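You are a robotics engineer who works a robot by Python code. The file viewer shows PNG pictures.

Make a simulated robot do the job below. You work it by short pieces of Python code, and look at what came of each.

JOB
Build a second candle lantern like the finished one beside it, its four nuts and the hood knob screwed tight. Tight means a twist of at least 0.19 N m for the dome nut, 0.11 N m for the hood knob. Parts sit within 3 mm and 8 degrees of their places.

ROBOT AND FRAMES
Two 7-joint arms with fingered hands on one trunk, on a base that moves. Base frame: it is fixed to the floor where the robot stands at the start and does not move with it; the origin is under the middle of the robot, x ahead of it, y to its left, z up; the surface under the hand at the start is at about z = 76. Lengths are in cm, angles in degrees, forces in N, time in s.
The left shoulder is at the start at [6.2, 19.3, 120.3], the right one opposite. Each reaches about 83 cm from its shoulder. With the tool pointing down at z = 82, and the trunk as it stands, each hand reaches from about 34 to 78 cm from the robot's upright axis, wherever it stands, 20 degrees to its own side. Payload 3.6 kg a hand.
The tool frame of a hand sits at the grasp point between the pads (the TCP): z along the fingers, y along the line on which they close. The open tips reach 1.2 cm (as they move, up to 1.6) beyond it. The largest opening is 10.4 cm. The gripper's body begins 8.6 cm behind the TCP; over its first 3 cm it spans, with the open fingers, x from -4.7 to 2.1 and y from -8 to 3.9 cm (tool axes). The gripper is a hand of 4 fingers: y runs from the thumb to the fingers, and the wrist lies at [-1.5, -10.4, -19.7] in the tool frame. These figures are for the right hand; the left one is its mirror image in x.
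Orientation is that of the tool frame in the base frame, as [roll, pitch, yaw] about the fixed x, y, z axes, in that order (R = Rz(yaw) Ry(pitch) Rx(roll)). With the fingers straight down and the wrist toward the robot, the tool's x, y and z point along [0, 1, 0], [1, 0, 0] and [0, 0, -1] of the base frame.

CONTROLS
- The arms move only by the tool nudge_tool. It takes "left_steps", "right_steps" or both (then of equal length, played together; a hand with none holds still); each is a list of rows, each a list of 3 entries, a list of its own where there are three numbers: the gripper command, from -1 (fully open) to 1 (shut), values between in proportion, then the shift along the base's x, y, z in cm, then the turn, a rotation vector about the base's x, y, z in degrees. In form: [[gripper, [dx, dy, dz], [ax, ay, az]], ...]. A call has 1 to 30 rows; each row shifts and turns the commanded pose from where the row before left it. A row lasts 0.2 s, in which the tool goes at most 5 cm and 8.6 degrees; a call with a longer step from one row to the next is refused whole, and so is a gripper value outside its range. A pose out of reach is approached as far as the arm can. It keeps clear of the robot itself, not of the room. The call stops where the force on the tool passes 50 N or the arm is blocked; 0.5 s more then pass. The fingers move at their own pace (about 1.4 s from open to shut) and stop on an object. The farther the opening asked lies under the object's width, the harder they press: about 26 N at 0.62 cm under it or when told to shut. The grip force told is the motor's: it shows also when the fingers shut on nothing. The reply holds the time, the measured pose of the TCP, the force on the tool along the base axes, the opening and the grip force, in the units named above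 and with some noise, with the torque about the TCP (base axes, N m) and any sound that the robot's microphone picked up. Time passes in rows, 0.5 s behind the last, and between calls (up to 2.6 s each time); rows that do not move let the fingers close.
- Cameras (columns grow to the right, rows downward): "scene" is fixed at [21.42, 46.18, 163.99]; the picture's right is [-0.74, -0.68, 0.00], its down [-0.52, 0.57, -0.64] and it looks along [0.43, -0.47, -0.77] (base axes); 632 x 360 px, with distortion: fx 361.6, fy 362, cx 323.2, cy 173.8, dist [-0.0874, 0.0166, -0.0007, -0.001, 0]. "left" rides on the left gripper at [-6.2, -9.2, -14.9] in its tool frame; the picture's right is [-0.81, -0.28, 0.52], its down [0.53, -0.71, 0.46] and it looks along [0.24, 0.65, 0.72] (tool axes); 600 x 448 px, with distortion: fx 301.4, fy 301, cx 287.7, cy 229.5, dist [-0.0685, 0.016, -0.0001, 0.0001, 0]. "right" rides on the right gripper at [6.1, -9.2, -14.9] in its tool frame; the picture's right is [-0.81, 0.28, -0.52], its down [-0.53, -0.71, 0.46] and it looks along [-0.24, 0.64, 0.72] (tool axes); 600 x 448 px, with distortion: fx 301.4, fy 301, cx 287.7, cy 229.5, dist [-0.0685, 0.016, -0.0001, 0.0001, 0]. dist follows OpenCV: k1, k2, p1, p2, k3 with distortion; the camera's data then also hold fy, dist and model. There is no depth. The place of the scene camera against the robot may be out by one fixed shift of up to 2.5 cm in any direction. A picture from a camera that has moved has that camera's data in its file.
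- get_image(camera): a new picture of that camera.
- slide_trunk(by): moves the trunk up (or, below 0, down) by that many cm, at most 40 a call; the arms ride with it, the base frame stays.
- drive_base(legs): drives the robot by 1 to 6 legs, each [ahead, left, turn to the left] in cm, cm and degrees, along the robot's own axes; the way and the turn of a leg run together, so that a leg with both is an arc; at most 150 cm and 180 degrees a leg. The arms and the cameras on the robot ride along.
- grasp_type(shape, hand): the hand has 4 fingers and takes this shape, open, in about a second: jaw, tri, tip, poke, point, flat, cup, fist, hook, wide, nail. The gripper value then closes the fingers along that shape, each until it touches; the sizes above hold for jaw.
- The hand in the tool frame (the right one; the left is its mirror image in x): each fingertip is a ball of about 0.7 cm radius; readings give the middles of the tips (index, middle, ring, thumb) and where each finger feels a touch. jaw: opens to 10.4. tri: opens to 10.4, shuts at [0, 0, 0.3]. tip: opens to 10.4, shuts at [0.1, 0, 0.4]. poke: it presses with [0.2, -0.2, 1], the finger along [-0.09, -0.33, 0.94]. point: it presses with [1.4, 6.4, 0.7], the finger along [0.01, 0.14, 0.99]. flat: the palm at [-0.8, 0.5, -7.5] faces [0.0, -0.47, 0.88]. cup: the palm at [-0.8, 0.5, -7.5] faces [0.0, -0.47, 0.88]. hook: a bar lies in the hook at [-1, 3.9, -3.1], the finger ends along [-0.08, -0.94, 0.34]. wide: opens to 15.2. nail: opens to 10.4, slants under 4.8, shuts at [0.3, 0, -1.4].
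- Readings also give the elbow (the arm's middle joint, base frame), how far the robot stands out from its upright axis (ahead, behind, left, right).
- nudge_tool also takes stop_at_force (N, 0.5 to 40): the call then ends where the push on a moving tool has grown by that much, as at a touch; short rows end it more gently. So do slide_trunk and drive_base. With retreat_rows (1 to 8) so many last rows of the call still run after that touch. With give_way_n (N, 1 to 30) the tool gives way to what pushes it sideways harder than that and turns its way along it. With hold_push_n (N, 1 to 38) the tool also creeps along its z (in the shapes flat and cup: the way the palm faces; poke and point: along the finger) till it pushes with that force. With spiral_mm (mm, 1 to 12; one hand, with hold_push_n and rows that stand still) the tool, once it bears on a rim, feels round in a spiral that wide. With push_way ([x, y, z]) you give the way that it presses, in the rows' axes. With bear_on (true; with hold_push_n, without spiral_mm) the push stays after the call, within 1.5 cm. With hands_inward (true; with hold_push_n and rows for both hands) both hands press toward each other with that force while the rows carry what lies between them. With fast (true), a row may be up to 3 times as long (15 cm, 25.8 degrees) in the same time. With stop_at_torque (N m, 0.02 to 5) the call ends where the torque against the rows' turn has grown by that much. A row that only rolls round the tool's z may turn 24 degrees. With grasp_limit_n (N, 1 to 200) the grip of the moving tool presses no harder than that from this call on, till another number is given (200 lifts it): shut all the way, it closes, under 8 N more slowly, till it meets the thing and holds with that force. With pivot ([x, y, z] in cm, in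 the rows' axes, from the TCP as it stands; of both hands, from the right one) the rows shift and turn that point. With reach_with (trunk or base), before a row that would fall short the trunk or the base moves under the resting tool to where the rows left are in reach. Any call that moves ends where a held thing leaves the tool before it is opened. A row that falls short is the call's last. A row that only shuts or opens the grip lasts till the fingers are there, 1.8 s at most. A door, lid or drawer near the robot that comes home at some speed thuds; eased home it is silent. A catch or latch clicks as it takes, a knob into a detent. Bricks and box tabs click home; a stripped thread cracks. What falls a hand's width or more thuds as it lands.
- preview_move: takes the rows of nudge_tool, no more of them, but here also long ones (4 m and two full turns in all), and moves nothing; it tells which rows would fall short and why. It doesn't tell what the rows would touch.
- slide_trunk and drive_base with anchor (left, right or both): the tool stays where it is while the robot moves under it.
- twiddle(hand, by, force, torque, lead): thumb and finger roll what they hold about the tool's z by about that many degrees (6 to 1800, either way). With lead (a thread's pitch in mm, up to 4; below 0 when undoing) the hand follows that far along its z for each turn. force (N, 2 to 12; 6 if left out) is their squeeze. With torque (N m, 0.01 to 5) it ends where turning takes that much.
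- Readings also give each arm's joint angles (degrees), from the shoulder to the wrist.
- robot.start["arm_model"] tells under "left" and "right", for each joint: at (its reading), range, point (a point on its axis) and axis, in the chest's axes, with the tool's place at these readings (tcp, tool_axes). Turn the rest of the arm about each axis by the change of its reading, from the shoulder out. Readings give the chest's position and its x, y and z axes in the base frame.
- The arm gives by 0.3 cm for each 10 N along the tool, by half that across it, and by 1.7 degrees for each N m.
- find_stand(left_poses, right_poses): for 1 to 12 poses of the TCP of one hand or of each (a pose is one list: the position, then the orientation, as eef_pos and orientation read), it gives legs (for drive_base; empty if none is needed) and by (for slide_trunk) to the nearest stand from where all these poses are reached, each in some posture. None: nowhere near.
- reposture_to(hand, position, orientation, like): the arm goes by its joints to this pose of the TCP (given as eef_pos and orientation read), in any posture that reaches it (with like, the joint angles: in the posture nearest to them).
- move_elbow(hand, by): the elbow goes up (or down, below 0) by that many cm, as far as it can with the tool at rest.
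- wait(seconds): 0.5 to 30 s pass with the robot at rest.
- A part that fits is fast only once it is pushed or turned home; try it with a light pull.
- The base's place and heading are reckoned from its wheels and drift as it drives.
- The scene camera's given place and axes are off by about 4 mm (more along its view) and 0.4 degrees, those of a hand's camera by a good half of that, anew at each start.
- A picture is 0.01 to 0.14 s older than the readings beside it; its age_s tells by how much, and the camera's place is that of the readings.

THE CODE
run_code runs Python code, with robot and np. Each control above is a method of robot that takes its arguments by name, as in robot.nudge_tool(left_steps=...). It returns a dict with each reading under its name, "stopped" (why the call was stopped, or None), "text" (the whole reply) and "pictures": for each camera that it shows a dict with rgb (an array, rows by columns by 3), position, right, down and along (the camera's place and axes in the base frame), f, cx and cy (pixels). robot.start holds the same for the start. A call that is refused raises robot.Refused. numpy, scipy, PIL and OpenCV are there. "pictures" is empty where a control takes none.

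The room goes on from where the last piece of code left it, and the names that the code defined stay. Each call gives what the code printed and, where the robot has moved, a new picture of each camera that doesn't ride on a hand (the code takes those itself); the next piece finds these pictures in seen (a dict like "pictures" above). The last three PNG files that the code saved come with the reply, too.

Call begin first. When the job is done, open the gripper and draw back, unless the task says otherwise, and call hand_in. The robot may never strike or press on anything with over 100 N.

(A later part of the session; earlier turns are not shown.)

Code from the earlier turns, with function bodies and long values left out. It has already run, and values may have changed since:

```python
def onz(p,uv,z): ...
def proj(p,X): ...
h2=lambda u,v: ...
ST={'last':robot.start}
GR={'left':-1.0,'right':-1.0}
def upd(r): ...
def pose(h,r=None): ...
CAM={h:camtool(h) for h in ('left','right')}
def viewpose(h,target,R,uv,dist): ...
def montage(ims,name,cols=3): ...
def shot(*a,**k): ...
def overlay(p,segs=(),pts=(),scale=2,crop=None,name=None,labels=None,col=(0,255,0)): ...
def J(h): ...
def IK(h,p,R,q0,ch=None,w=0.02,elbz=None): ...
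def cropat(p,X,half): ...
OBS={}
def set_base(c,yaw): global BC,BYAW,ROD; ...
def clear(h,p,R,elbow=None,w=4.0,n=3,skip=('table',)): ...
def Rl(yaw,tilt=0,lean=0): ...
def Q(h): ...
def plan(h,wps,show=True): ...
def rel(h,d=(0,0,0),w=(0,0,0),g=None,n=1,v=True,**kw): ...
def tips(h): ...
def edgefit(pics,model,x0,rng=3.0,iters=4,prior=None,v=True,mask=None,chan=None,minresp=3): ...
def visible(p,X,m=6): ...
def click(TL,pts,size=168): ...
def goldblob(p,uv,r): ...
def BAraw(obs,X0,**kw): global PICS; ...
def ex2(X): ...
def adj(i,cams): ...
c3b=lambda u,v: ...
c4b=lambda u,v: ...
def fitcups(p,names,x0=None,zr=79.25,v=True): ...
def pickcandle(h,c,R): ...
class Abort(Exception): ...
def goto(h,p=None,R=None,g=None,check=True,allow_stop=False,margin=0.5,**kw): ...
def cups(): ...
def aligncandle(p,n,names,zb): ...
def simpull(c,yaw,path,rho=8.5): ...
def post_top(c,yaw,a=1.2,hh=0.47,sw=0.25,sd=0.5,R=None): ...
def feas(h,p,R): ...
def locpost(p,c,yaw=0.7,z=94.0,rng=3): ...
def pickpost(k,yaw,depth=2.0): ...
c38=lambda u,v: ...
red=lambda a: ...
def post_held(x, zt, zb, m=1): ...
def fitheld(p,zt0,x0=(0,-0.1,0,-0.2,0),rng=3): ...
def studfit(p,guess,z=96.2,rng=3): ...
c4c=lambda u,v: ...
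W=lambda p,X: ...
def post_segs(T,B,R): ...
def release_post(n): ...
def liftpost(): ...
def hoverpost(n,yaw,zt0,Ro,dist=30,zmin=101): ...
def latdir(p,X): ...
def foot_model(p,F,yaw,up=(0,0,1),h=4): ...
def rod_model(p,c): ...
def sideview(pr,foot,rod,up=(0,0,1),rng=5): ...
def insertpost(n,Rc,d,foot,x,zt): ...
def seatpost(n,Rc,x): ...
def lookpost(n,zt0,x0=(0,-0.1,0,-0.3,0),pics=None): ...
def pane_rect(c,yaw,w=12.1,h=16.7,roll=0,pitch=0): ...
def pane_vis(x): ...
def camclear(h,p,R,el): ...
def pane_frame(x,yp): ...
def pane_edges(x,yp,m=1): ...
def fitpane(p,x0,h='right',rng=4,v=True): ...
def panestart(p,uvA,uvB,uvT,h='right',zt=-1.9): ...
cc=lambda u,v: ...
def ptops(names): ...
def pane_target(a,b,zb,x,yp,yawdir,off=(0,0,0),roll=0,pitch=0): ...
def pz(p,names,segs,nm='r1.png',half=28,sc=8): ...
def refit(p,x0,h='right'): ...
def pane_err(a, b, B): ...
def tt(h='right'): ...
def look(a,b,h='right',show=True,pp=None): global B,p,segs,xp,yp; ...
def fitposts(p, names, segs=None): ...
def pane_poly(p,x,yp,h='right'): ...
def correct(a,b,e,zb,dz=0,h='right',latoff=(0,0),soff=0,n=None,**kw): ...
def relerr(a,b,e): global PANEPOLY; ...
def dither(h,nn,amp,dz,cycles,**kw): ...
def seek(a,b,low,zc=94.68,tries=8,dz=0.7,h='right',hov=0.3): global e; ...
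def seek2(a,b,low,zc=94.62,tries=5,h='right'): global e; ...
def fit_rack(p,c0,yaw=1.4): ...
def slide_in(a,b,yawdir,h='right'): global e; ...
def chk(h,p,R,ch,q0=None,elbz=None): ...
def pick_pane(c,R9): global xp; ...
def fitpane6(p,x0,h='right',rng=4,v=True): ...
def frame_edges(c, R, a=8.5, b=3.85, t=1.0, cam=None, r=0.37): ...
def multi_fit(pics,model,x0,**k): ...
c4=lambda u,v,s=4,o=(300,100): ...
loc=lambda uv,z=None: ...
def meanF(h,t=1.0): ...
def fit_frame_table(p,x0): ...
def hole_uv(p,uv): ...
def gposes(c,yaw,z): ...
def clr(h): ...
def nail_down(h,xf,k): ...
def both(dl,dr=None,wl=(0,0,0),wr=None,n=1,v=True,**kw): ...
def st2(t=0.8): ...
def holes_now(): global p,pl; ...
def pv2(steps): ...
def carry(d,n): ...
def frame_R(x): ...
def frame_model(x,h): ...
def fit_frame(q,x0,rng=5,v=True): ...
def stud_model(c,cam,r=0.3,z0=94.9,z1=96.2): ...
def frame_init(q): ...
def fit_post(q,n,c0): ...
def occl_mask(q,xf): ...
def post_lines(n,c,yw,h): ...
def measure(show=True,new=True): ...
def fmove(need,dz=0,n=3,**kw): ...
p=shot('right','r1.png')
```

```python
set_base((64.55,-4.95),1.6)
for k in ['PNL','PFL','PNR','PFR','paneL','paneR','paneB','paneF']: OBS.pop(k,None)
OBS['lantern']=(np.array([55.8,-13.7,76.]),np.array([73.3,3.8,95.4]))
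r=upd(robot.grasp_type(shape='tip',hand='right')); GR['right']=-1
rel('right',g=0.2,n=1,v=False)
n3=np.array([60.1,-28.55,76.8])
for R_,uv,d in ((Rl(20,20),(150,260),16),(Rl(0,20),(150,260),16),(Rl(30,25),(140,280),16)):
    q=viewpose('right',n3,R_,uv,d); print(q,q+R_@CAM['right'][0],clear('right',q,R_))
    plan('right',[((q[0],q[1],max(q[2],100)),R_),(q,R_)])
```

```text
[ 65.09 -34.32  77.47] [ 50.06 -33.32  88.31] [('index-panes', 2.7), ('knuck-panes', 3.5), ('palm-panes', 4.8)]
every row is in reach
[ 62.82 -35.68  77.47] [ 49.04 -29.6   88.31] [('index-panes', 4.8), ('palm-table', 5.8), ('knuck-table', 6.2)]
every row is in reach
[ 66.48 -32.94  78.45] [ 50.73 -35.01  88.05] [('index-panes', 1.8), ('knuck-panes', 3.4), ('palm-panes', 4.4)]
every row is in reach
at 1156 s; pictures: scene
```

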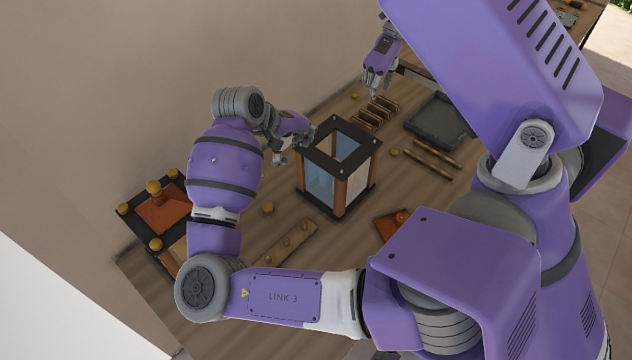

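```python
OBS['sticks']=(np.array([36,-39,76.]),np.array([58,-30.5,77.8]))
R_=Rl(15,20)
goto('right',(60,-30,100),Rl(50,10))
goto('right',(59,-32,90),R_)
goto('right',(59,-32,81.5),R_); clr('right')
pA=shot('right','r0.png')
overlay(pA,[],scale=12,crop=cropat(pA,n3,35),name='r1.png');
```

```text
right t 1158.0 pos [60.12, -29.98, 100.2] ori [170.0, -0.1, 139.9] F [-0.3, 0.9, -0.4] M [0.01, 0.0, -0.01] w 4.23 gf 0.2 stop None
right t 1160.4 pos [58.95, -32.17, 89.79] ori [160.0, 0.0, 105.0] F [0.4, 0.2, 0.7] M [0.02, -0.01, 0.01] w 4.19 gf 0.1 stop None
right t 1161.9 pos [58.8, -31.82, 81.72] ori [160.1, 0.0, 105.0] F [0.2, -0.6, -0.6] M [0.02, 0.01, -0.01] w 4.19 gf 0.1 stop None
   clear [('thumb-sticks', 3.4), ('index-sticks', 6.5), ('palm-sticks', 8.2)]
pic 281 right
at 1162 s; pictures: scene, r0.png, r1.png
```

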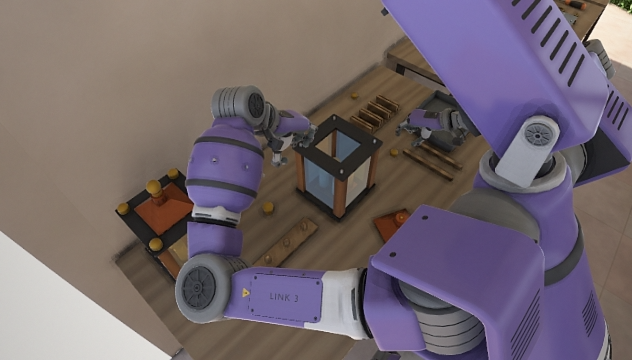

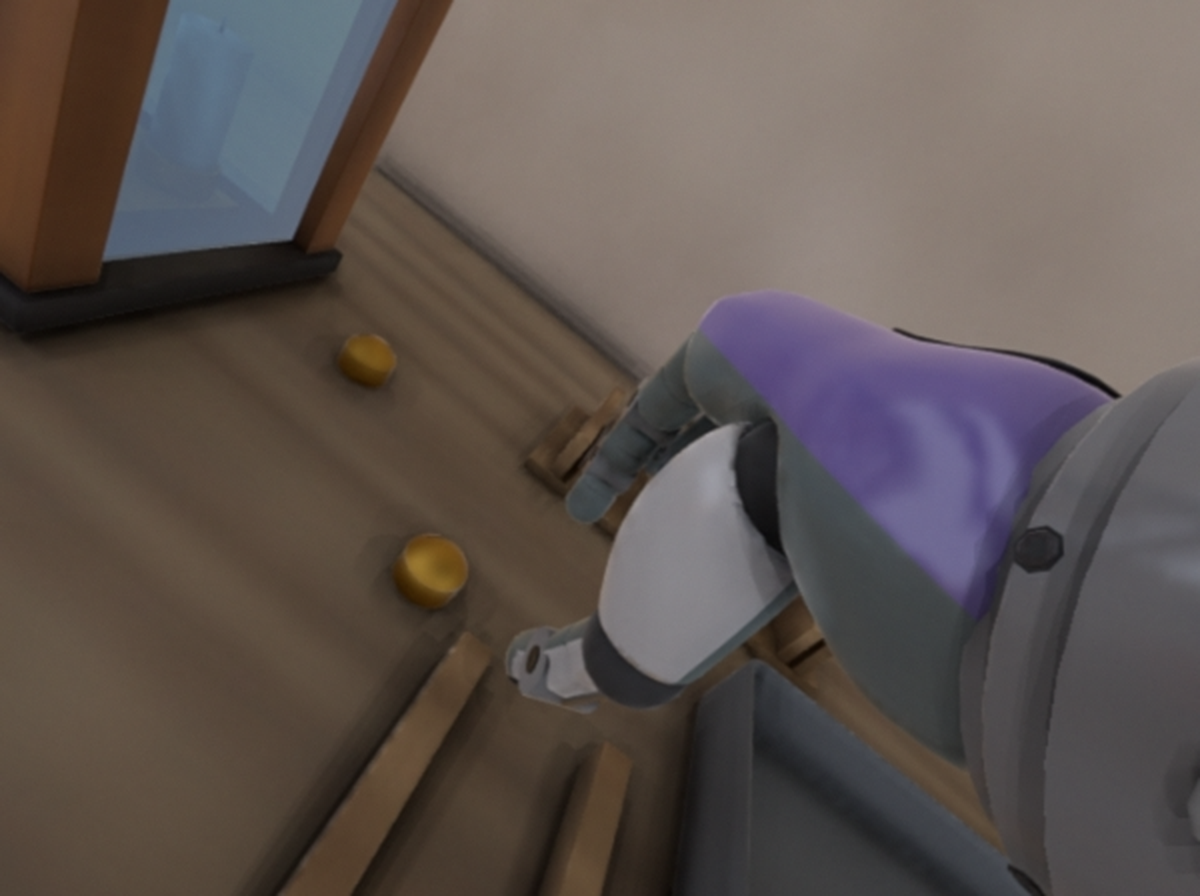

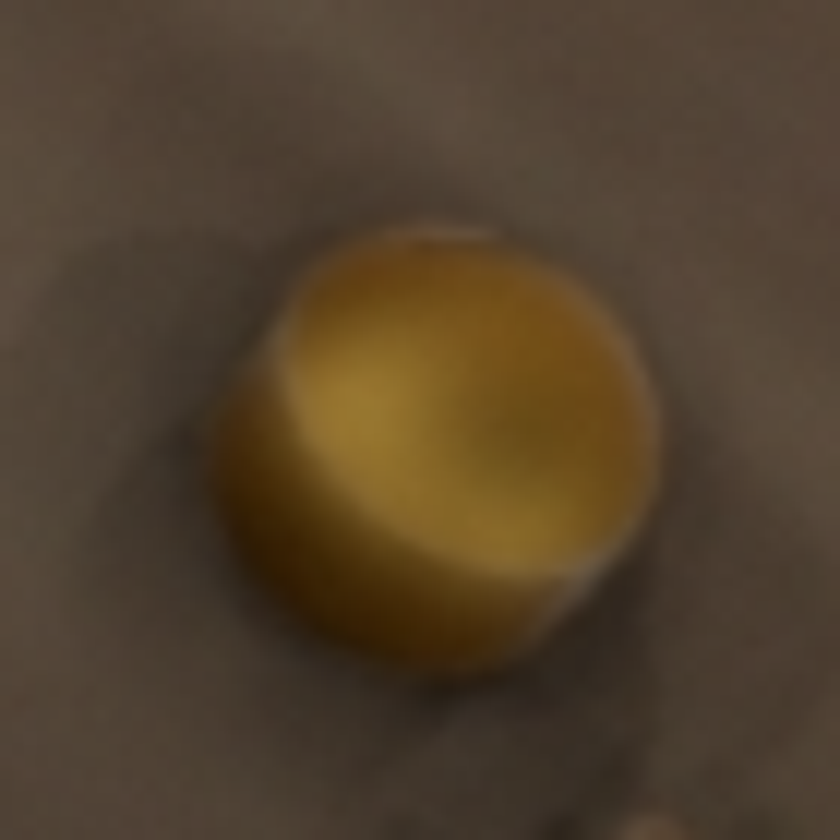

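```python
def nut_model(c,cam,r=1.1,hh=1.1,d=0.5,R=np.eye(3),rim=True):
    # c: centre of the bottom face
    cl_=R.T@(cam-c); D=np.linalg.norm(cl_[:2]); a0=np.arctan2(cl_[1],cl_[0]); da=np.arccos(min(1,r/D))
    f=lambda X:c+np.array(X)@R.T
    ring=lambda a,z:np.c_[r*np.cos(a),r*np.sin(a),0*a+z]
    out=[f(ring(a0+np.linspace(-da,da,10),0))]
    for s in (1,-1): out.append(f(np.r_[ring(np.array([a0+s*da]),0.1),ring(np.array([a0+s*da]),hh-0.1)]))
    if rim: out.append(f(ring(a0+np.linspace(-da,da,10)*0.9,hh)))
    # far silhouette of an ellipsoid cap
    S=np.diag([1/r,1/r,1/d]); e=S@(cl_-[0,0,hh]); L=np.linalg.norm(e); n=e/L; u=np.cross([0,0,1],n); u/=np.linalg.norm(u); v=np.cross(n,u)
    t=np.linspace(0.15,np.pi-.15,10); P=n/L+np.sqrt(1-1/L**2)*(np.outer(np.cos(t),u)+np.outer(np.sin(t),v))
    out.append(f(P*[r,r,d]+[0,0,hh]))
    return out
gold=lambda a:np.stack([a[...,0]-a[...,2],a.mean(2)],-1)
for c0 in ((60.1,-28.55),(68.0,-19.5)):
    c=onz(pA,h2(431,570) if c0[0]<65 else h2(367,361),76.7); x=np.array([c[0],c[1],1.1,1.1,0.5])
    for rg in (4,2): x=edgefit([pA],lambda x:nut_model(np.r_[x[:2],75.95],pA['position'],x[2],x[3],x[4]),x,rng=rg,iters=5,prior=[1,1,.3,.5,.4],chan=gold,minresp=1.5)
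    if c0[0]<65: x3=x
    else: x2=x
overlay(pA,nut_model(np.r_[x3[:2],75.95],pA['position'],*x3[2:]),scale=12,crop=cropat(pA,n3,35),name='r1.png');
```

```text
fit [ 60.312 -28.662   1.224   0.992   0.641] n [32] med res 0.1
fit [ 60.318 -28.659   1.228   0.989   0.627] n [30] med res 0.11
fit [ 68.066 -19.547   1.137   1.08    0.683] n [33] med res 0.11
fit [ 68.067 -19.548   1.137   1.079   0.684] n [31] med res 0.09
at 1162 s; pictures: r1.png
```

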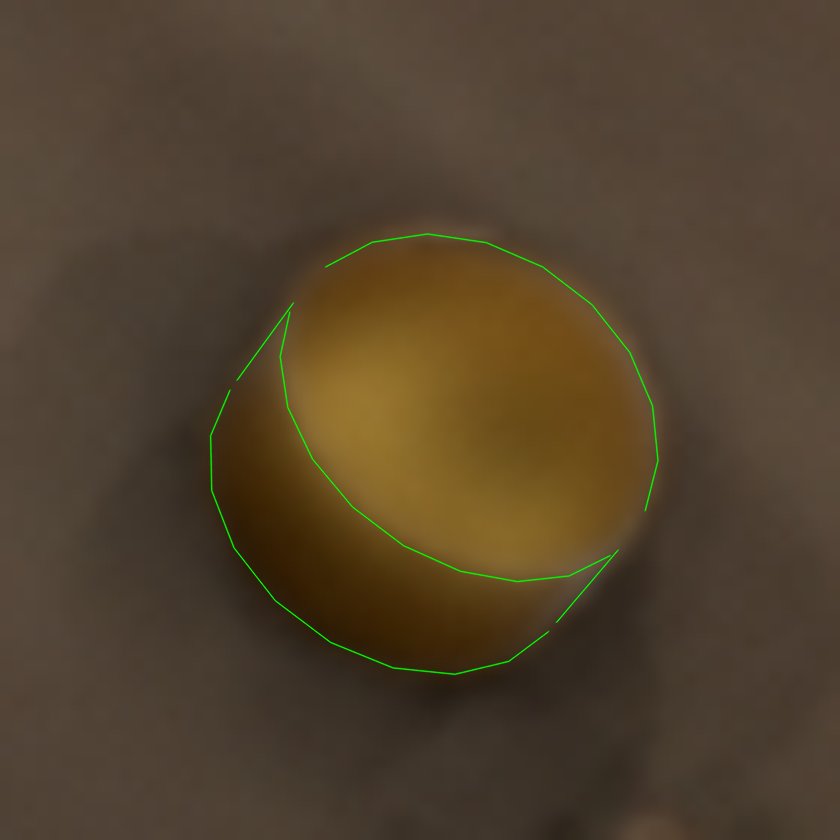

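```python
for z in (76.9,77.2): print([onz(pA,h2(*q),z) for q in [(463,632),(492,654),(280,893),(606,742),(634,762)]])
print(onz(pA,h2(490,668),76))
NUT={'n3':np.r_[x3[:2],75.95],'n2':np.r_[x2[:2],75.95]}
for n in ROD:
    for yw in (0,30,60,90):
        q,e1,e2,el=IK('right',np.r_[ROD[n][:2],97.3],Rl(yw),Q('right'),w=0.005); print(n,yw,np.round(q).astype(int),round(e1,2),round(e2,1))
```

```text
[array([ 58.67, -30.92,  76.9 ]), array([ 58.74, -32.16,  76.9 ]), array([ 49.64, -31.07,  76.9 ]), array([ 58.91, -37.19,  76.9 ]), array([ 59.  , -38.45,  76.9 ])]
[array([ 58.39, -30.9 ,  77.2 ]), array([ 58.46, -32.11,  77.2 ]), array([ 49.53, -31.04,  77.2 ]), array([ 58.62, -37.05,  77.2 ]), array([ 58.71, -38.28,  77.2 ])]
[ 59.03 -32.51  76.  ]
NL 0 [  82   33  -71  136   33 -108   83] 0.0 0.0
NL 30 [ 84  45 -71 136  44 -82  55] 0.0 0.0
NL 60 [ 92  51 -78 129  67 -60  18] 0.0 0.0
NL 90 [100  48 -85 116  97 -56 -27] 0.0 0.0
FL 0 [ 93  30 -76 107  40 -87  72] 0.0 0.0
FL 30 [ 96  37 -78 105  55 -65  40] 0.0 0.0
FL 60 [105  39 -88  95  86 -51  -4] 0.0 0.0
FL 90 [103  32 -84  79 110 -64 -51] 0.0 0.0
FR 0 [ 89  52 -69 112  45 -77  59] 0.0 0.0
FR 30 [ 94  57 -75 106  67 -57  21] 0.0 0.0
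FR 60 [100  55 -80  93  98 -55 -28] 0.0 0.0
FR 90 [100  46 -78  75 114 -73 -66] 0.0 0.0
NR 0 [ 75  64 -61 142  41 -87  71] 0.09 0.2
NR 30 [ 77  74 -62 137  58 -61  36] 0.0 0.0
NR 60 [ 85  74 -69 126  87 -53 -12] 0.0 0.0
NR 90 [ 90  67 -72 113 109 -65 -51] 0.0 0.0
at 1162 s; pictures: none, as the robot has not moved
```

```python
goto('right',(60,-29,85),Rl(0))
r=upd(robot.grasp_type(shape='nail',hand='right')); GR['right']=-1
T=[]
for g in (0.62,0.5,0.36):
    rel('right',g=g,n=1,v=False); rel('right',n=2); t=np.array(ST['last']['right_fingertips']); print(t[0],t[3],(t[0]+t[3])/2)
def fit_nut(q,c0,z=75.95,rng=6,show=None,R=np.eye(3)):
    x=np.array(c0[:2],float)
    for rg in (rng,2): x=edgefit([q],lambda x:nut_model(np.r_[x,z],q['position'],1.2,1.05,0.62,R=R),x,rng=rg,iters=5,prior=[1,1],chan=gold,minresp=1.5,v=(rg==2))
    if show: overlay(q,nut_model(np.r_[x,z],q['position'],1.2,1.05,0.62,R=R),pts=[W(q,t) for t in q['tips']],scale=6,crop=cropat(q,np.r_[x,z+1],75),name=show)
    return np.r_[x,z]
NM=np.array([0.2,-0.1,0])
R_=Rl(0)
goto('right',NUT['n3']+[0,0,3]-R_@NM,R_,fine=1,margin=None)
p=shot('right'); c=fit_nut(p,NUT['n3'],show='r0.png'); print(c,p['tR'].T@(c-p['tp']))
```

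```text
Traceback (most recent call last):
  File "code190", line 1, in <module>
    goto('right',(60,-29,85),Rl(0))
    ~~~~^^^^^^^^^^^^^^^^^^^^^^^^^^^
  File "code71", line 8, in goto
    if 'every row is in reach' not in t: raise Abort(t[:400])
                                         ^^^^^^^^^^^^^^^^^^^^
Abort: right hand would fall short: row 1 (row 1: joint 5 at its end (1 is at the shoulder); short by 2.9 cm and 16.0 degrees; another posture of the arm reaches the last pose; with reach_with the robot looks for a place from which the rows are in reach)
at 1162 s; pictures: scene
```

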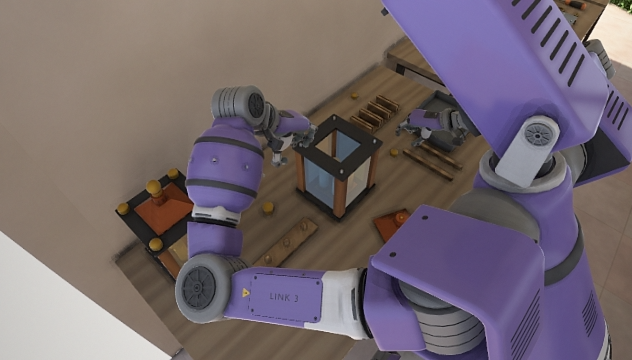

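```python
J('right')
for yw in (0,15,30,60,90,110):
    for z in (85,76): 
        print(yw,z,feas('right',(60,-29,z),Rl(yw)))
plan('right',[((59,-32,92),Rl(15,20)),((60,-30,98),Rl(50,10)),((60,-29,90),Rl(40)),((60,-29,85),Rl(0)),((60,-29,75.5),Rl(0))])
plan('right',[((60,-29,85),Rl(15)),((60,-29,75.5),Rl(15))])
```

```text
J [49.5, 87.2, -77.6, 105.7, 106.9, 17.3, -30.4] elbow [25.48, -43.97, 118.81]
0 85 [40, 83, -47, 117, 36, -41, 56]
0 76 [12, 51, -9, 105, 32, -47, 24]
15 85 [45, 84, -52, 113, 53, -30, 29]
15 76 [26, 69, -35, 100, 48, -29, 18]
30 85 [46, 83, -52, 107, 82, -28, -10]
30 76 [35, 70, -44, 94, 79, -26, -20]
60 85 [29, 64, -14, 93, 95, -64, -60]
60 76 [31, 55, -19, 80, 92, -60, -71]
90 85 [47, 58, -24, 80, 98, -86, -88]
90 76 [46, 49, -27, 65, 93, -82, -100]
110 85 [57, 53, -31, 72, 95, -99, -105]
110 76 [56, 45, -34, 56, 89, -93, -117]
every row is in reach
right hand would fall short: row 1, 2 (row 1: joint 5 at its end (1 is at the shoulder); short by 2.8 cm and 13.0 degrees; another posture of the arm reaches the last pose; with reach_with the robot looks for a place from which the rows are in reach)
at 1162 s; pictures: scene
```

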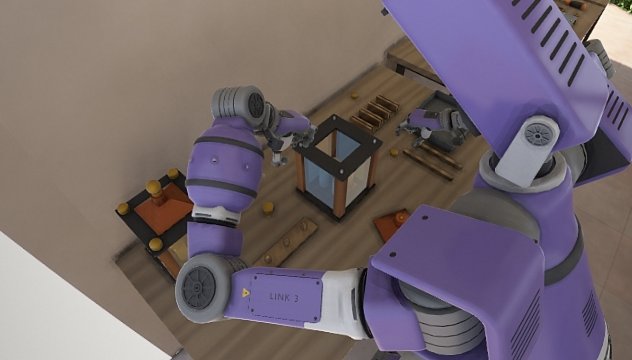

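```python
goto('right',(59,-32,92),Rl(15,20),v=False); goto('right',(60,-30,98),Rl(50,10),v=False); goto('right',(60,-29,90),Rl(40),v=False); goto('right',(60,-29,85),Rl(0)); J('right')
r=upd(robot.grasp_type(shape='nail',hand='right')); GR['right']=-1
for g in (0.62,0.5,0.36):
    rel('right',g=g,n=1,v=False); rel('right',n=2); t=np.array(ST['last']['right_fingertips']); print(t[0],t[3],(t[0]+t[3])/2)
def fit_nut(q,c0,z=75.95,rng=6,show=None,R=np.eye(3)):
    x=np.array(c0[:2],float)
    for rg in (rng,2): x=edgefit([q],lambda x:nut_model(np.r_[x,z],q['position'],1.2,1.05,0.62,R=R),x,rng=rg,iters=5,prior=[1,1],chan=gold,minresp=1.5,v=(rg==2))
    if show: overlay(q,nut_model(np.r_[x,z],q['position'],1.2,1.05,0.62,R=R),pts=[W(q,t) for t in q['tips']],scale=6,crop=cropat(q,np.r_[x,z+1],75),name=show)
    return np.r_[x,z]
NM=np.array([0.2,-0.1,0])
R_=Rl(0)
goto('right',NUT['n3']+[0,0,3]-R_@NM,R_,fine=1,margin=None); clr('right')
p=shot('right'); c=fit_nut(p,NUT['n3'],show='r0.png'); print(c,p['tR'].T@(c-p['tp']))
```

```text
right t 1169.4 pos [59.97, -28.73, 85.02] ori [-179.6, 0.0, 90.2] F [0.2, 0.4, -0.5] M [0.0, -0.02, 0.0] w 4.19 gf 0.0 stop None
  J [64.2, 83.6, -73.3, 117.0, 34.9, -39.2, 59.6] elbow [27.76, -43.54, 117.97]
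right t 1173.2 pos [59.97, -28.75, 85.03] ori [-179.6, 0.0, 90.2] F [-0.2, -0.3, -0.5] M [0.02, 0.02, 0.02] w 1.86 gf 0.0 stop None
[ 0.26  1.72 -1.29] [ 0.3  -1.69 -1.53] [ 0.28  0.02 -1.41]
right t 1174.3 pos [59.97, -28.74, 85.03] ori [-179.6, 0.0, 90.2] F [0.9, -0.6, -0.5] M [0.03, -0.01, 0.0] w 2.51 gf 0.1 stop None
[ 0.16  1.94 -1.3 ] [ 0.23 -2.11 -1.5 ] [ 0.2  -0.08 -1.4 ]
right t 1175.4 pos [59.97, -28.75, 85.03] ori [-179.6, 0.0, 90.2] F [0.1, 0.2, 1.0] M [-0.01, -0.01, 0.0] w 3.38 gf 0.1 stop None
[ 0.23  2.35 -1.4 ] [ 0.23 -2.48 -1.47] [ 0.23 -0.06 -1.44]
right t 1177.7 pos [60.38, -28.83, 78.86] ori [-179.9, 0.3, 90.2] F [0.4, 0.1, 0.2] M [-0.01, -0.02, 0.01] w 3.38 gf 0.0 stop None
   clear [('thumb-sticks', 2.2), ('index-sticks', 5.2), ('palm-sticks', 6.2)]
pic 282 right
fit [ 60.434 -28.737] n [27] med res 0.49
[ 60.43 -28.74  75.95] [0.13 0.06 2.91]
at 1178 s; pictures: scene, r0.png
```

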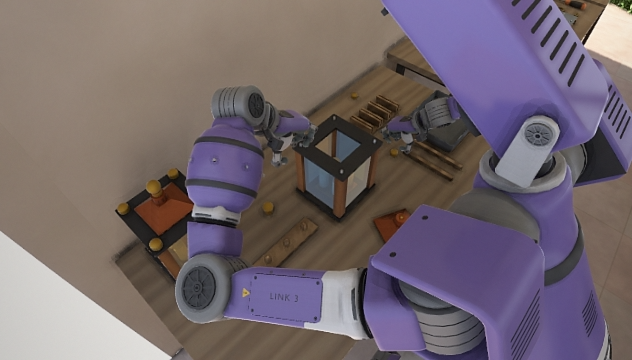

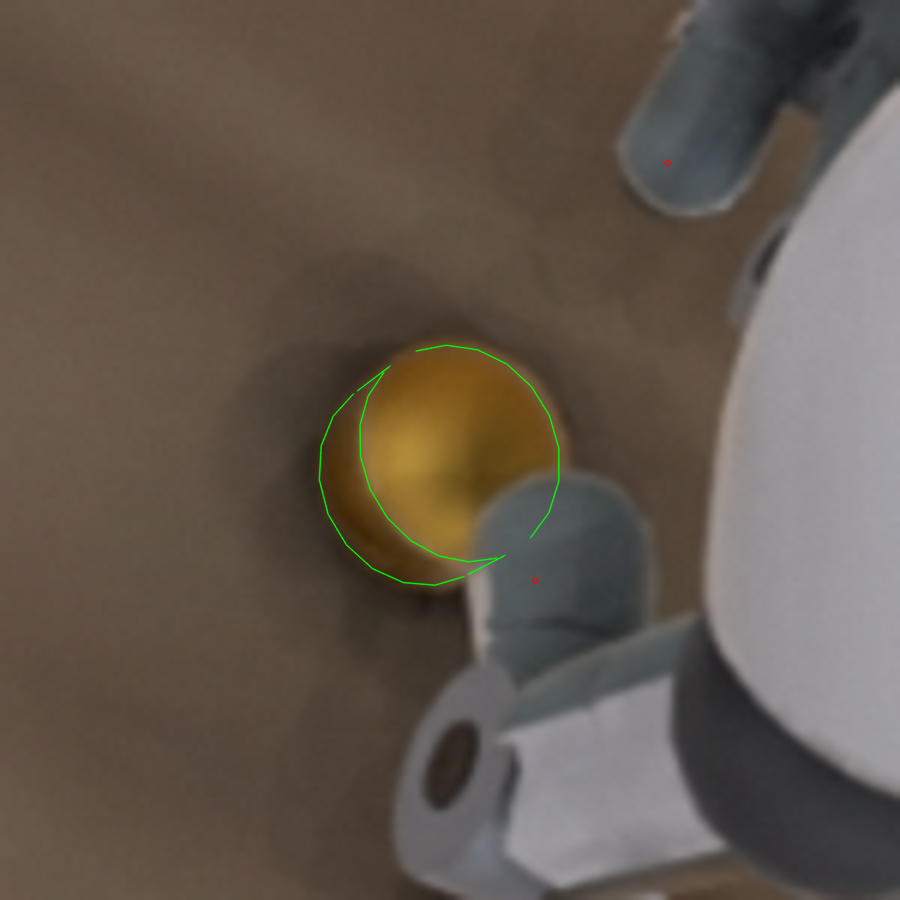

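```python
NR_=1.25
def fit_nut(q,c0,z=75.95,rng=5,show=None,R=np.eye(3)):
    x=np.array(c0[:2],float)
    def msk(pp,X,uv):
        T=proj(pp,[W(pp,t) for t in pp['tips']]); return (np.linalg.norm(uv-T[3]-[3 if pp['cam']=='right' else -3,-3],axis=1)>18)&(np.linalg.norm(uv-T[0],axis=1)>14)
    for rg in (rng,2): x=edgefit([q],lambda x:nut_model(np.r_[x,z],q['position'],NR_,1.05,0.62,R=R),x,rng=rg,iters=5,prior=[1,1],chan=gold,minresp=1.5,v=(rg==2),mask=msk)
    if show: overlay(q,nut_model(np.r_[x,z],q['position'],NR_,1.05,0.62,R=R),pts=[W(q,t) for t in q['tips']],scale=6,crop=cropat(q,np.r_[x,z+1],75),name=show)
    return np.r_[x,z]
def nut_pick(h,c,show='r0.png'):
    m=1 if h=='right' else -1; nm=np.array([0.22*m,-0.06,0])
    for zt in (76.6,):
        p0,R0=pose(h); d=c-(p0+R0@nm); d[2]=zt-p0[2]
        rel(h,d,n=4,stop_at_force=4)
        q=shot(h); c=fit_nut(q,c); t=q['tR'].T@(c-q['tp']); print('nut in tool',t)
    d=q['tR']@((t-nm)*[1,1,0]); d[2]=0
    if np.linalg.norm(d)>0.08: rel(h,d,n=2,v=False)
    rel(h,(0,0,-1.6),n=10,stop_at_force=3.5)
    q=shot(h); c=fit_nut(q,c,show=show); print('nut in tool',q['tR'].T@(c-q['tp']))
    return c
c=nut_pick('right',c)
rel('right',g=1,n=6,grasp_limit_n=7,hold_push_n=2); tips('right')
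pg=shot('right')
rel('right',(0,0,2.4),n=3); tips('right')
p=shot('right')
montage([overlay(q,[],scale=6,crop=(215,215,335,355)) for q in (pg,p)],'r1.png',cols=2)
```

```text
right t 1179.5 pos [60.47, -29.07, 76.49] ori [-179.9, 0.3, 90.2] F [0.5, 0.7, 0.2] M [0.0, 0.01, -0.03] w 3.38 gf 0.0 stop None
pic 283 right
fit [ 60.341 -28.679] n [23] med res 0.24
nut in tool [ 0.36 -0.13  0.55]
right t 1183.1 pos [60.63, -28.85, 75.4] ori [-180.0, 0.3, 90.2] F [0.1, -0.2, 2.1] M [0.0, -0.03, -0.04] w 3.31 gf 0.0 stop stopped in row 10 (right hand): the force on the tool changed by as much as was asked; the commanded pose now lies on the row's line, as far along as the tool got
pic 284 right
fit [ 60.41  -28.692] n [19] med res 0.14
nut in tool [ 0.16 -0.21 -0.56]
right t 1185.9 pos [60.59, -28.85, 75.37] ori [-180.0, 0.3, 90.2] F [-0.5, -0.8, 2.7] M [0.01, -0.03, 0.01] w 1.87 gf 7.1 stop None
  tips [[0.33, 1.58, -1.45], [-0.92, -0.33, -5.8], [-2.5, -0.54, -6.54], [0.32, -1.78, -1.45]] touch [[0.08, 1.14, -1.0], None, None, [0.43, -1.32, -1.51]] sound []
pic 285 right
right t 1187.5 pos [60.46, -28.79, 77.71] ori [-180.0, 0.4, 90.1] F [0.1, 0.2, -1.6] M [0.0, 0.04, 0.02] w 1.83 gf 7.3 stop None
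  tips [[0.36, 1.59, -1.29], [-0.92, -0.18, -5.9], [-2.5, -0.54, -6.54], [0.32, -1.78, -1.45]] touch [[0.03, 1.1, -1.08], None, None, [0.44, -1.27, -1.43]] sound []
pic 286 right
at 1188 s; pictures: scene, r0.png, r1.png
```

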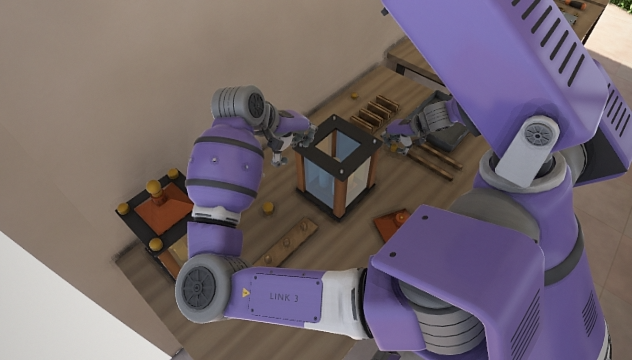

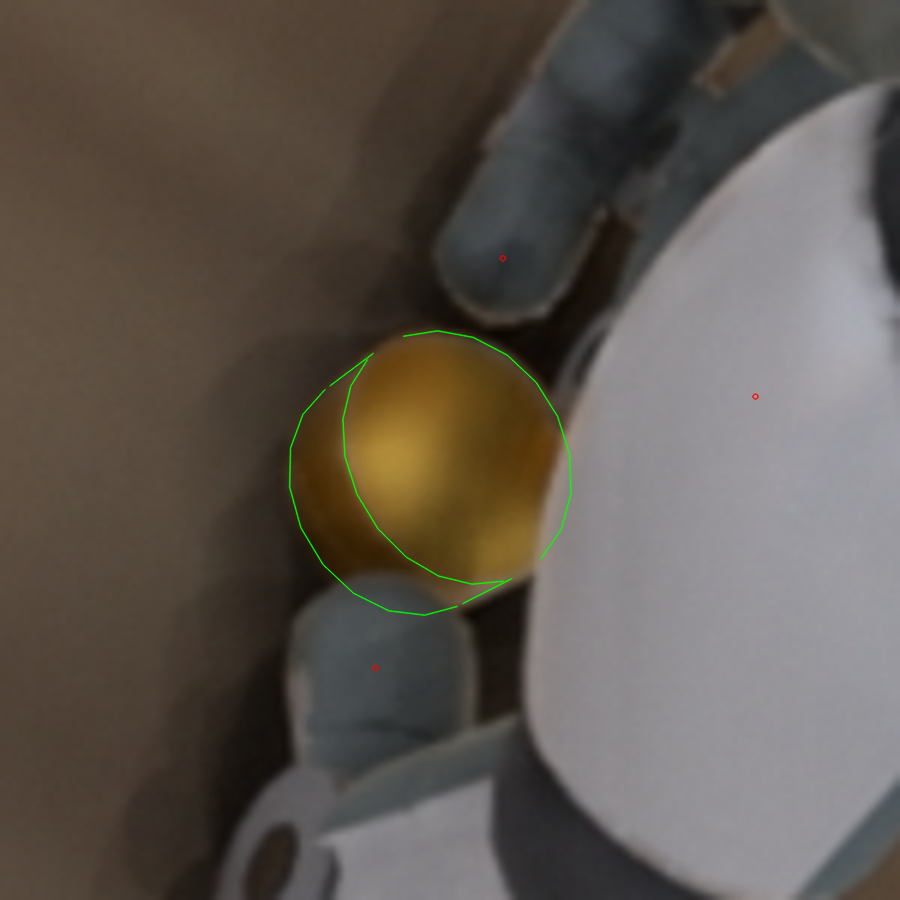

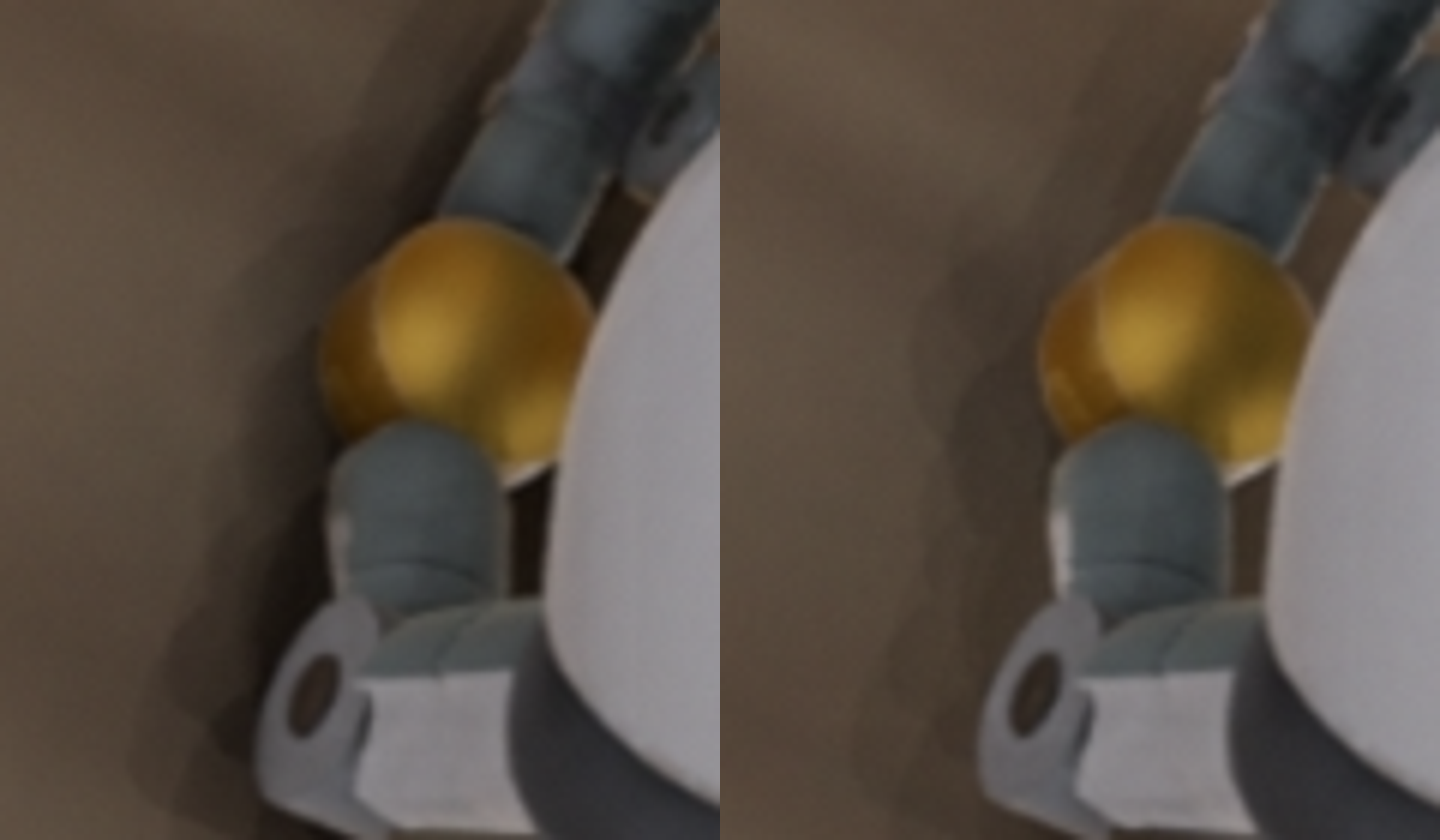

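```python
c=fit_nut(pg,c); NT=pg['tR'].T@(c-pg['tp']); print(NT)
goto('right',(60,-29,90),Rl(30),step=2,astep=5); goto('right',(60,-27,101),Rl(55),step=2,astep=5)
Rn=Rl(55)
S=np.r_[57.93,-11.93,96.2]
goto('right',S+[0,0,2.6]-Rn@NT,Rn,step=2,fine=1); J('right')
R_=Rl(-75,45); q=viewpose('left',S+[0,0,1],R_,(430,230),24); print(q,q+R_@CAM['left'][0],clear('left',q,R_))
p=shot('right')
overlay(p,nut_model(W(p,NT),p['position'],NR_,1.05,0.62)+stud_model(S,p['position'],z0=95.4),scale=6,crop=(170,215,335,380),name='r0.png');
```

```text
fit [ 60.647 -28.6  ] n [12] med res 0.18
[ 0.25  0.06 -0.58]
right t 1190.4 pos [60.07, -28.97, 89.94] ori [-179.8, -0.3, 120.0] F [-0.8, 0.1, -1.0] M [-0.02, 0.02, -0.01] w 1.83 gf 7.4 stop None
right t 1192.6 pos [60.04, -26.95, 101.12] ori [179.8, 0.0, 145.0] F [-0.3, -0.7, -1.1] M [0.01, -0.04, 0.01] w 1.82 gf 7.2 stop None
right t 1196.1 pos [58.1, -12.03, 98.28] ori [-179.6, -0.1, 145.0] F [0.5, 0.6, -1.2] M [0.01, 0.03, -0.03] w 1.82 gf 7.3 stop None
  J [82.5, 73.5, -65.0, 127.0, 83.5, -55.0, -4.1] elbow [33.49, -42.02, 117.77]
[ 65.26  -3.99 100.31] [ 55.    10.84 104.21] [('thumb-lantern', 2.8), ('thumb-rodNL', 6.1), ('thumb-rodFL', 6.3)]
pic 287 right
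at 1197 s; pictures: scene, r0.png
```

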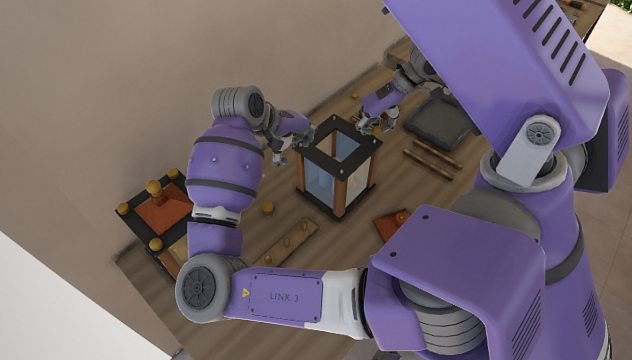

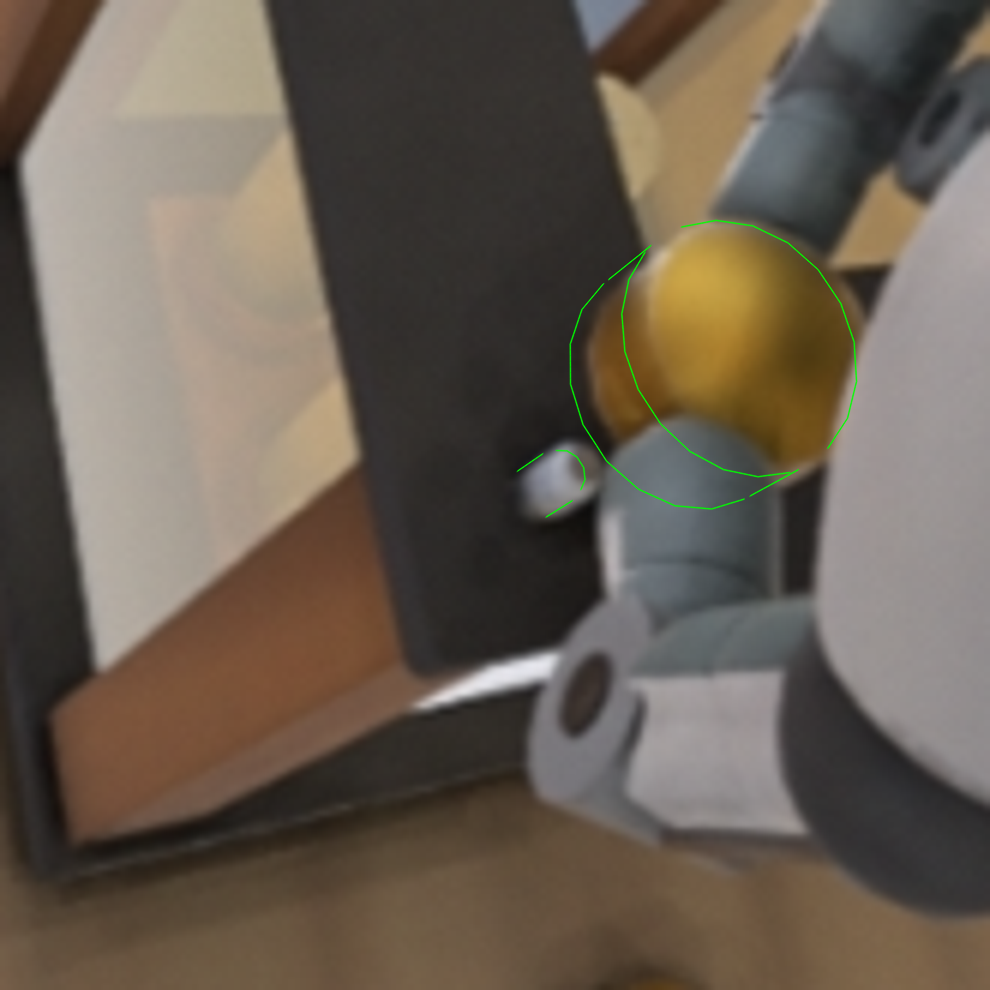

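```python
r=upd(robot.grasp_type(shape='fist',hand='left')); GR['left']=-1
R_=Rl(-70,45); q=viewpose('left',S+[0,0,1],R_,(450,230),28); print(q,q+R_@CAM['left'][0],clear('left',q,R_))
plan('left',[(q+[0,4,3],R_),(q,R_)])
goto('left',q+[0,4,3],R_); goto('left',q,R_); J('left'); clr('left')
pl=shot('left','r0.png')
overlay(pl,nut_model(W(p,NT),pl['position'],NR_,1.05,0.62)+stud_model(S,pl['position'],z0=95.4),scale=10,crop=cropat(pl,S+[0,0,1.5],45),name='r1.png');
```

```text
[ 65.02   0.38 102.18] [ 53.51  14.26 106.08] [('thumb-lantern', 4.6), ('thumb-rodNL', 6.7), ('thumb-rodFL', 7.5)]
every row is in reach
left t 1200.5 pos [65.03, 4.4, 105.01] ori [135.2, -0.2, 19.9] F [0.5, 0.1, -0.7] M [0.01, 0.02, 0.02] w 0.02 gf 0.1 stop None
left t 1201.9 pos [64.93, 0.41, 102.38] ori [135.0, 0.2, 19.9] F [-0.4, -0.3, 0.3] M [0.02, -0.02, 0.0] w 0.02 gf 0.1 stop None
  J [53.8, 30.4, -38.5, 110.7, 84.0, -37.8, -35.0] elbow [39.34, 39.76, 99.55]
   clear [('thumb-lantern', 6.2), ('thumb-rodNL', 7.9), ('index-lantern', 8.1)]
pic 288 left
at 1202 s; pictures: scene, r0.png, r1.png
```

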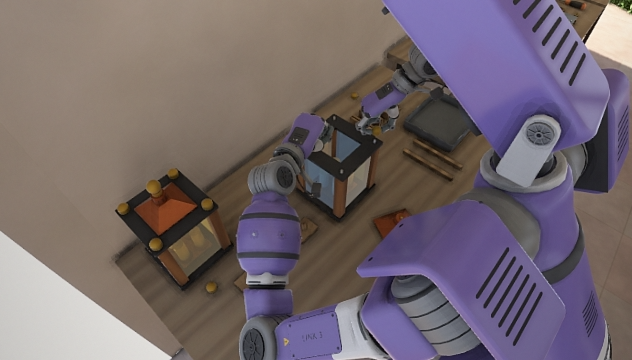

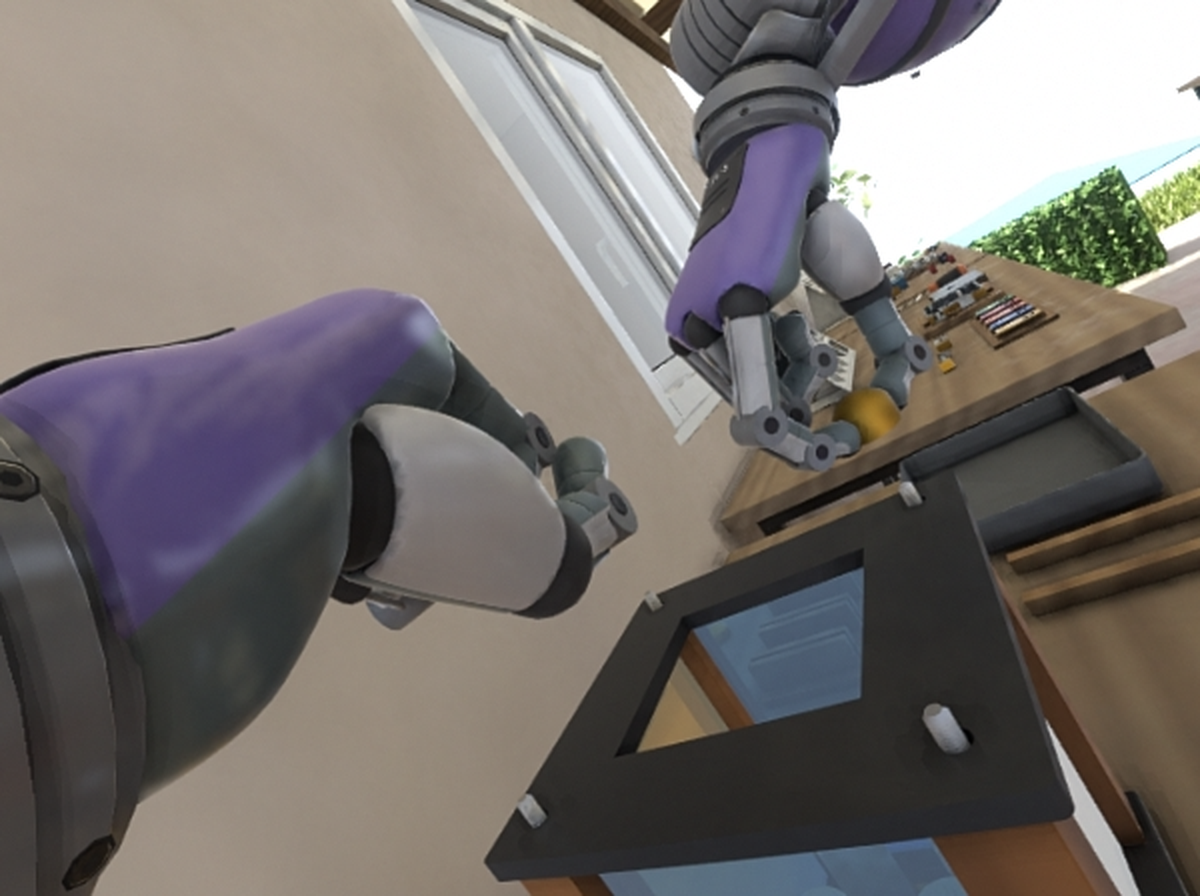

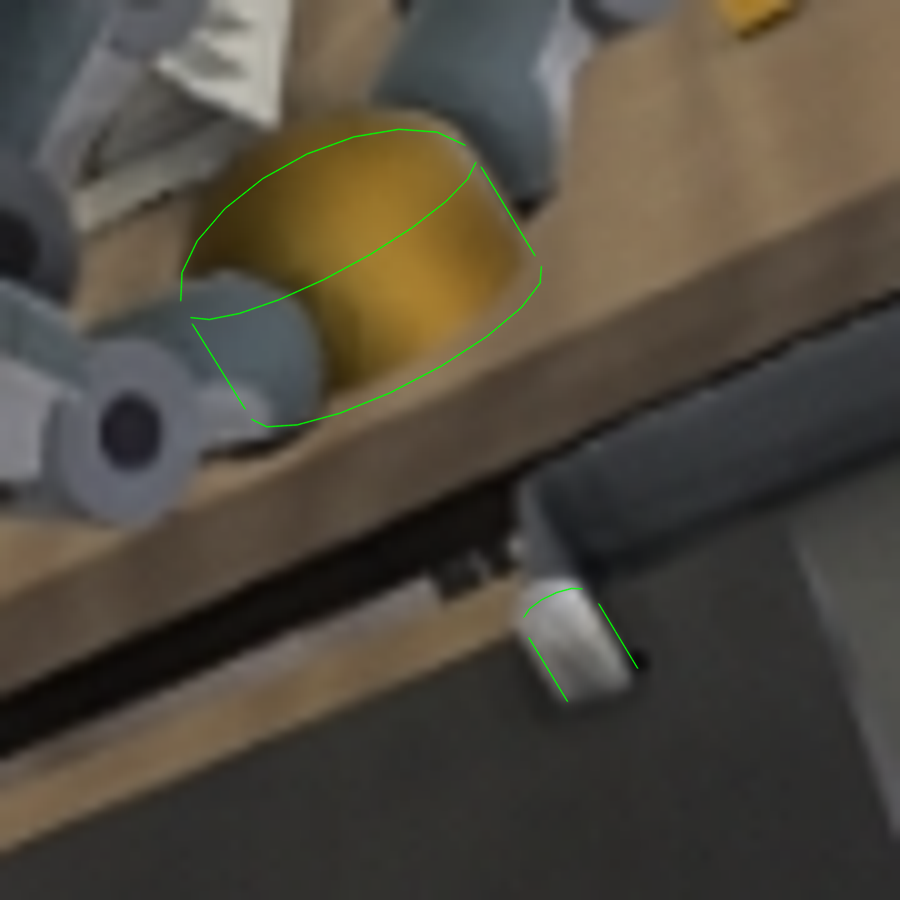

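```python
NR_=1.21
def nut_in_hand(q,x0,ql=None,v=True):
    # 3D place of the nut's bottom centre from the own hand camera (tilt held near zero)
    T=proj(q,[W(q,t) for t in q['tips']]); m=1 if q['cam']=='right' else -1
    def msk(pp,X,uv): 
        return (np.linalg.norm(uv-T[3]-[3*m,-3],axis=1)>19)&((uv[:,0]-T[3][0])*m<30)
    return edgefit([q],lambda x:nut_model(W(q,x),q['position'],NR_,1.05,0.62),x0,rng=4,iters=6,prior=[.3,.3,.1],chan=gold,minresp=1.5,mask=msk,v=v)
NT=nut_in_hand(p,[0.2,-0.05,-0.75]); print(W(p,NT))
rel('right',(0,-0.05,-1.8),n=4)
p=shot('right'); pl=shot('left'); print(W(p,NT))
im1=overlay(pl,[],scale=10,crop=cropat(pl,S+[0,0,1.0],35))
r=rel('right',(0,0,-1.6),n=12,stop_at_force=3); tips('right')
p=shot('right'); pl=shot('left'); print(W(p,NT))
montage([im1,overlay(pl,[],scale=10,crop=cropat(pl,S+[0,0,1.0],35))],'r1.png',cols=2)
overlay(p,nut_model(W(p,NT),p['position'],NR_,1.05,0.62),scale=6,crop=(170,215,335,380),name='r0.png');
```

```text
fit [ 0.198 -0.003 -0.842] n [15] med res 0.23
[ 57.93 -11.92  99.11]
right t 1203.4 pos [58.11, -12.06, 96.39] ori [-179.5, -0.3, 145.1] F [-0.3, 0.9, -0.6] M [0.0, 0.0, -0.03] w 1.77 gf 7.6 stop None
pic 289 right
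pic 290 left
[ 57.96 -11.94  97.21]
right t 1207.5 pos [58.5, -11.95, 95.11] ori [-179.7, -0.2, 145.0] F [0.1, 0.2, -0.1] M [0.01, 0.0, 0.0] w 1.86 gf 6.7 stop stopped in row 12 (right hand): the force on the tool changed by as much as was asked; the commanded pose now lies on the row's line, as far along as the tool got
  tips [[0.32, 1.57, -1.35], [-0.92, -0.18, -5.9], [-2.5, -0.54, -6.54], [0.32, -1.87, -1.43]] touch [[0.05, 1.06, -0.96], None, None, [0.3, -1.33, -1.48]] sound []
pic 291 right
pic 292 left
[ 58.33 -11.84  95.95]
at 1209 s; pictures: scene, r1.png, r0.png
```

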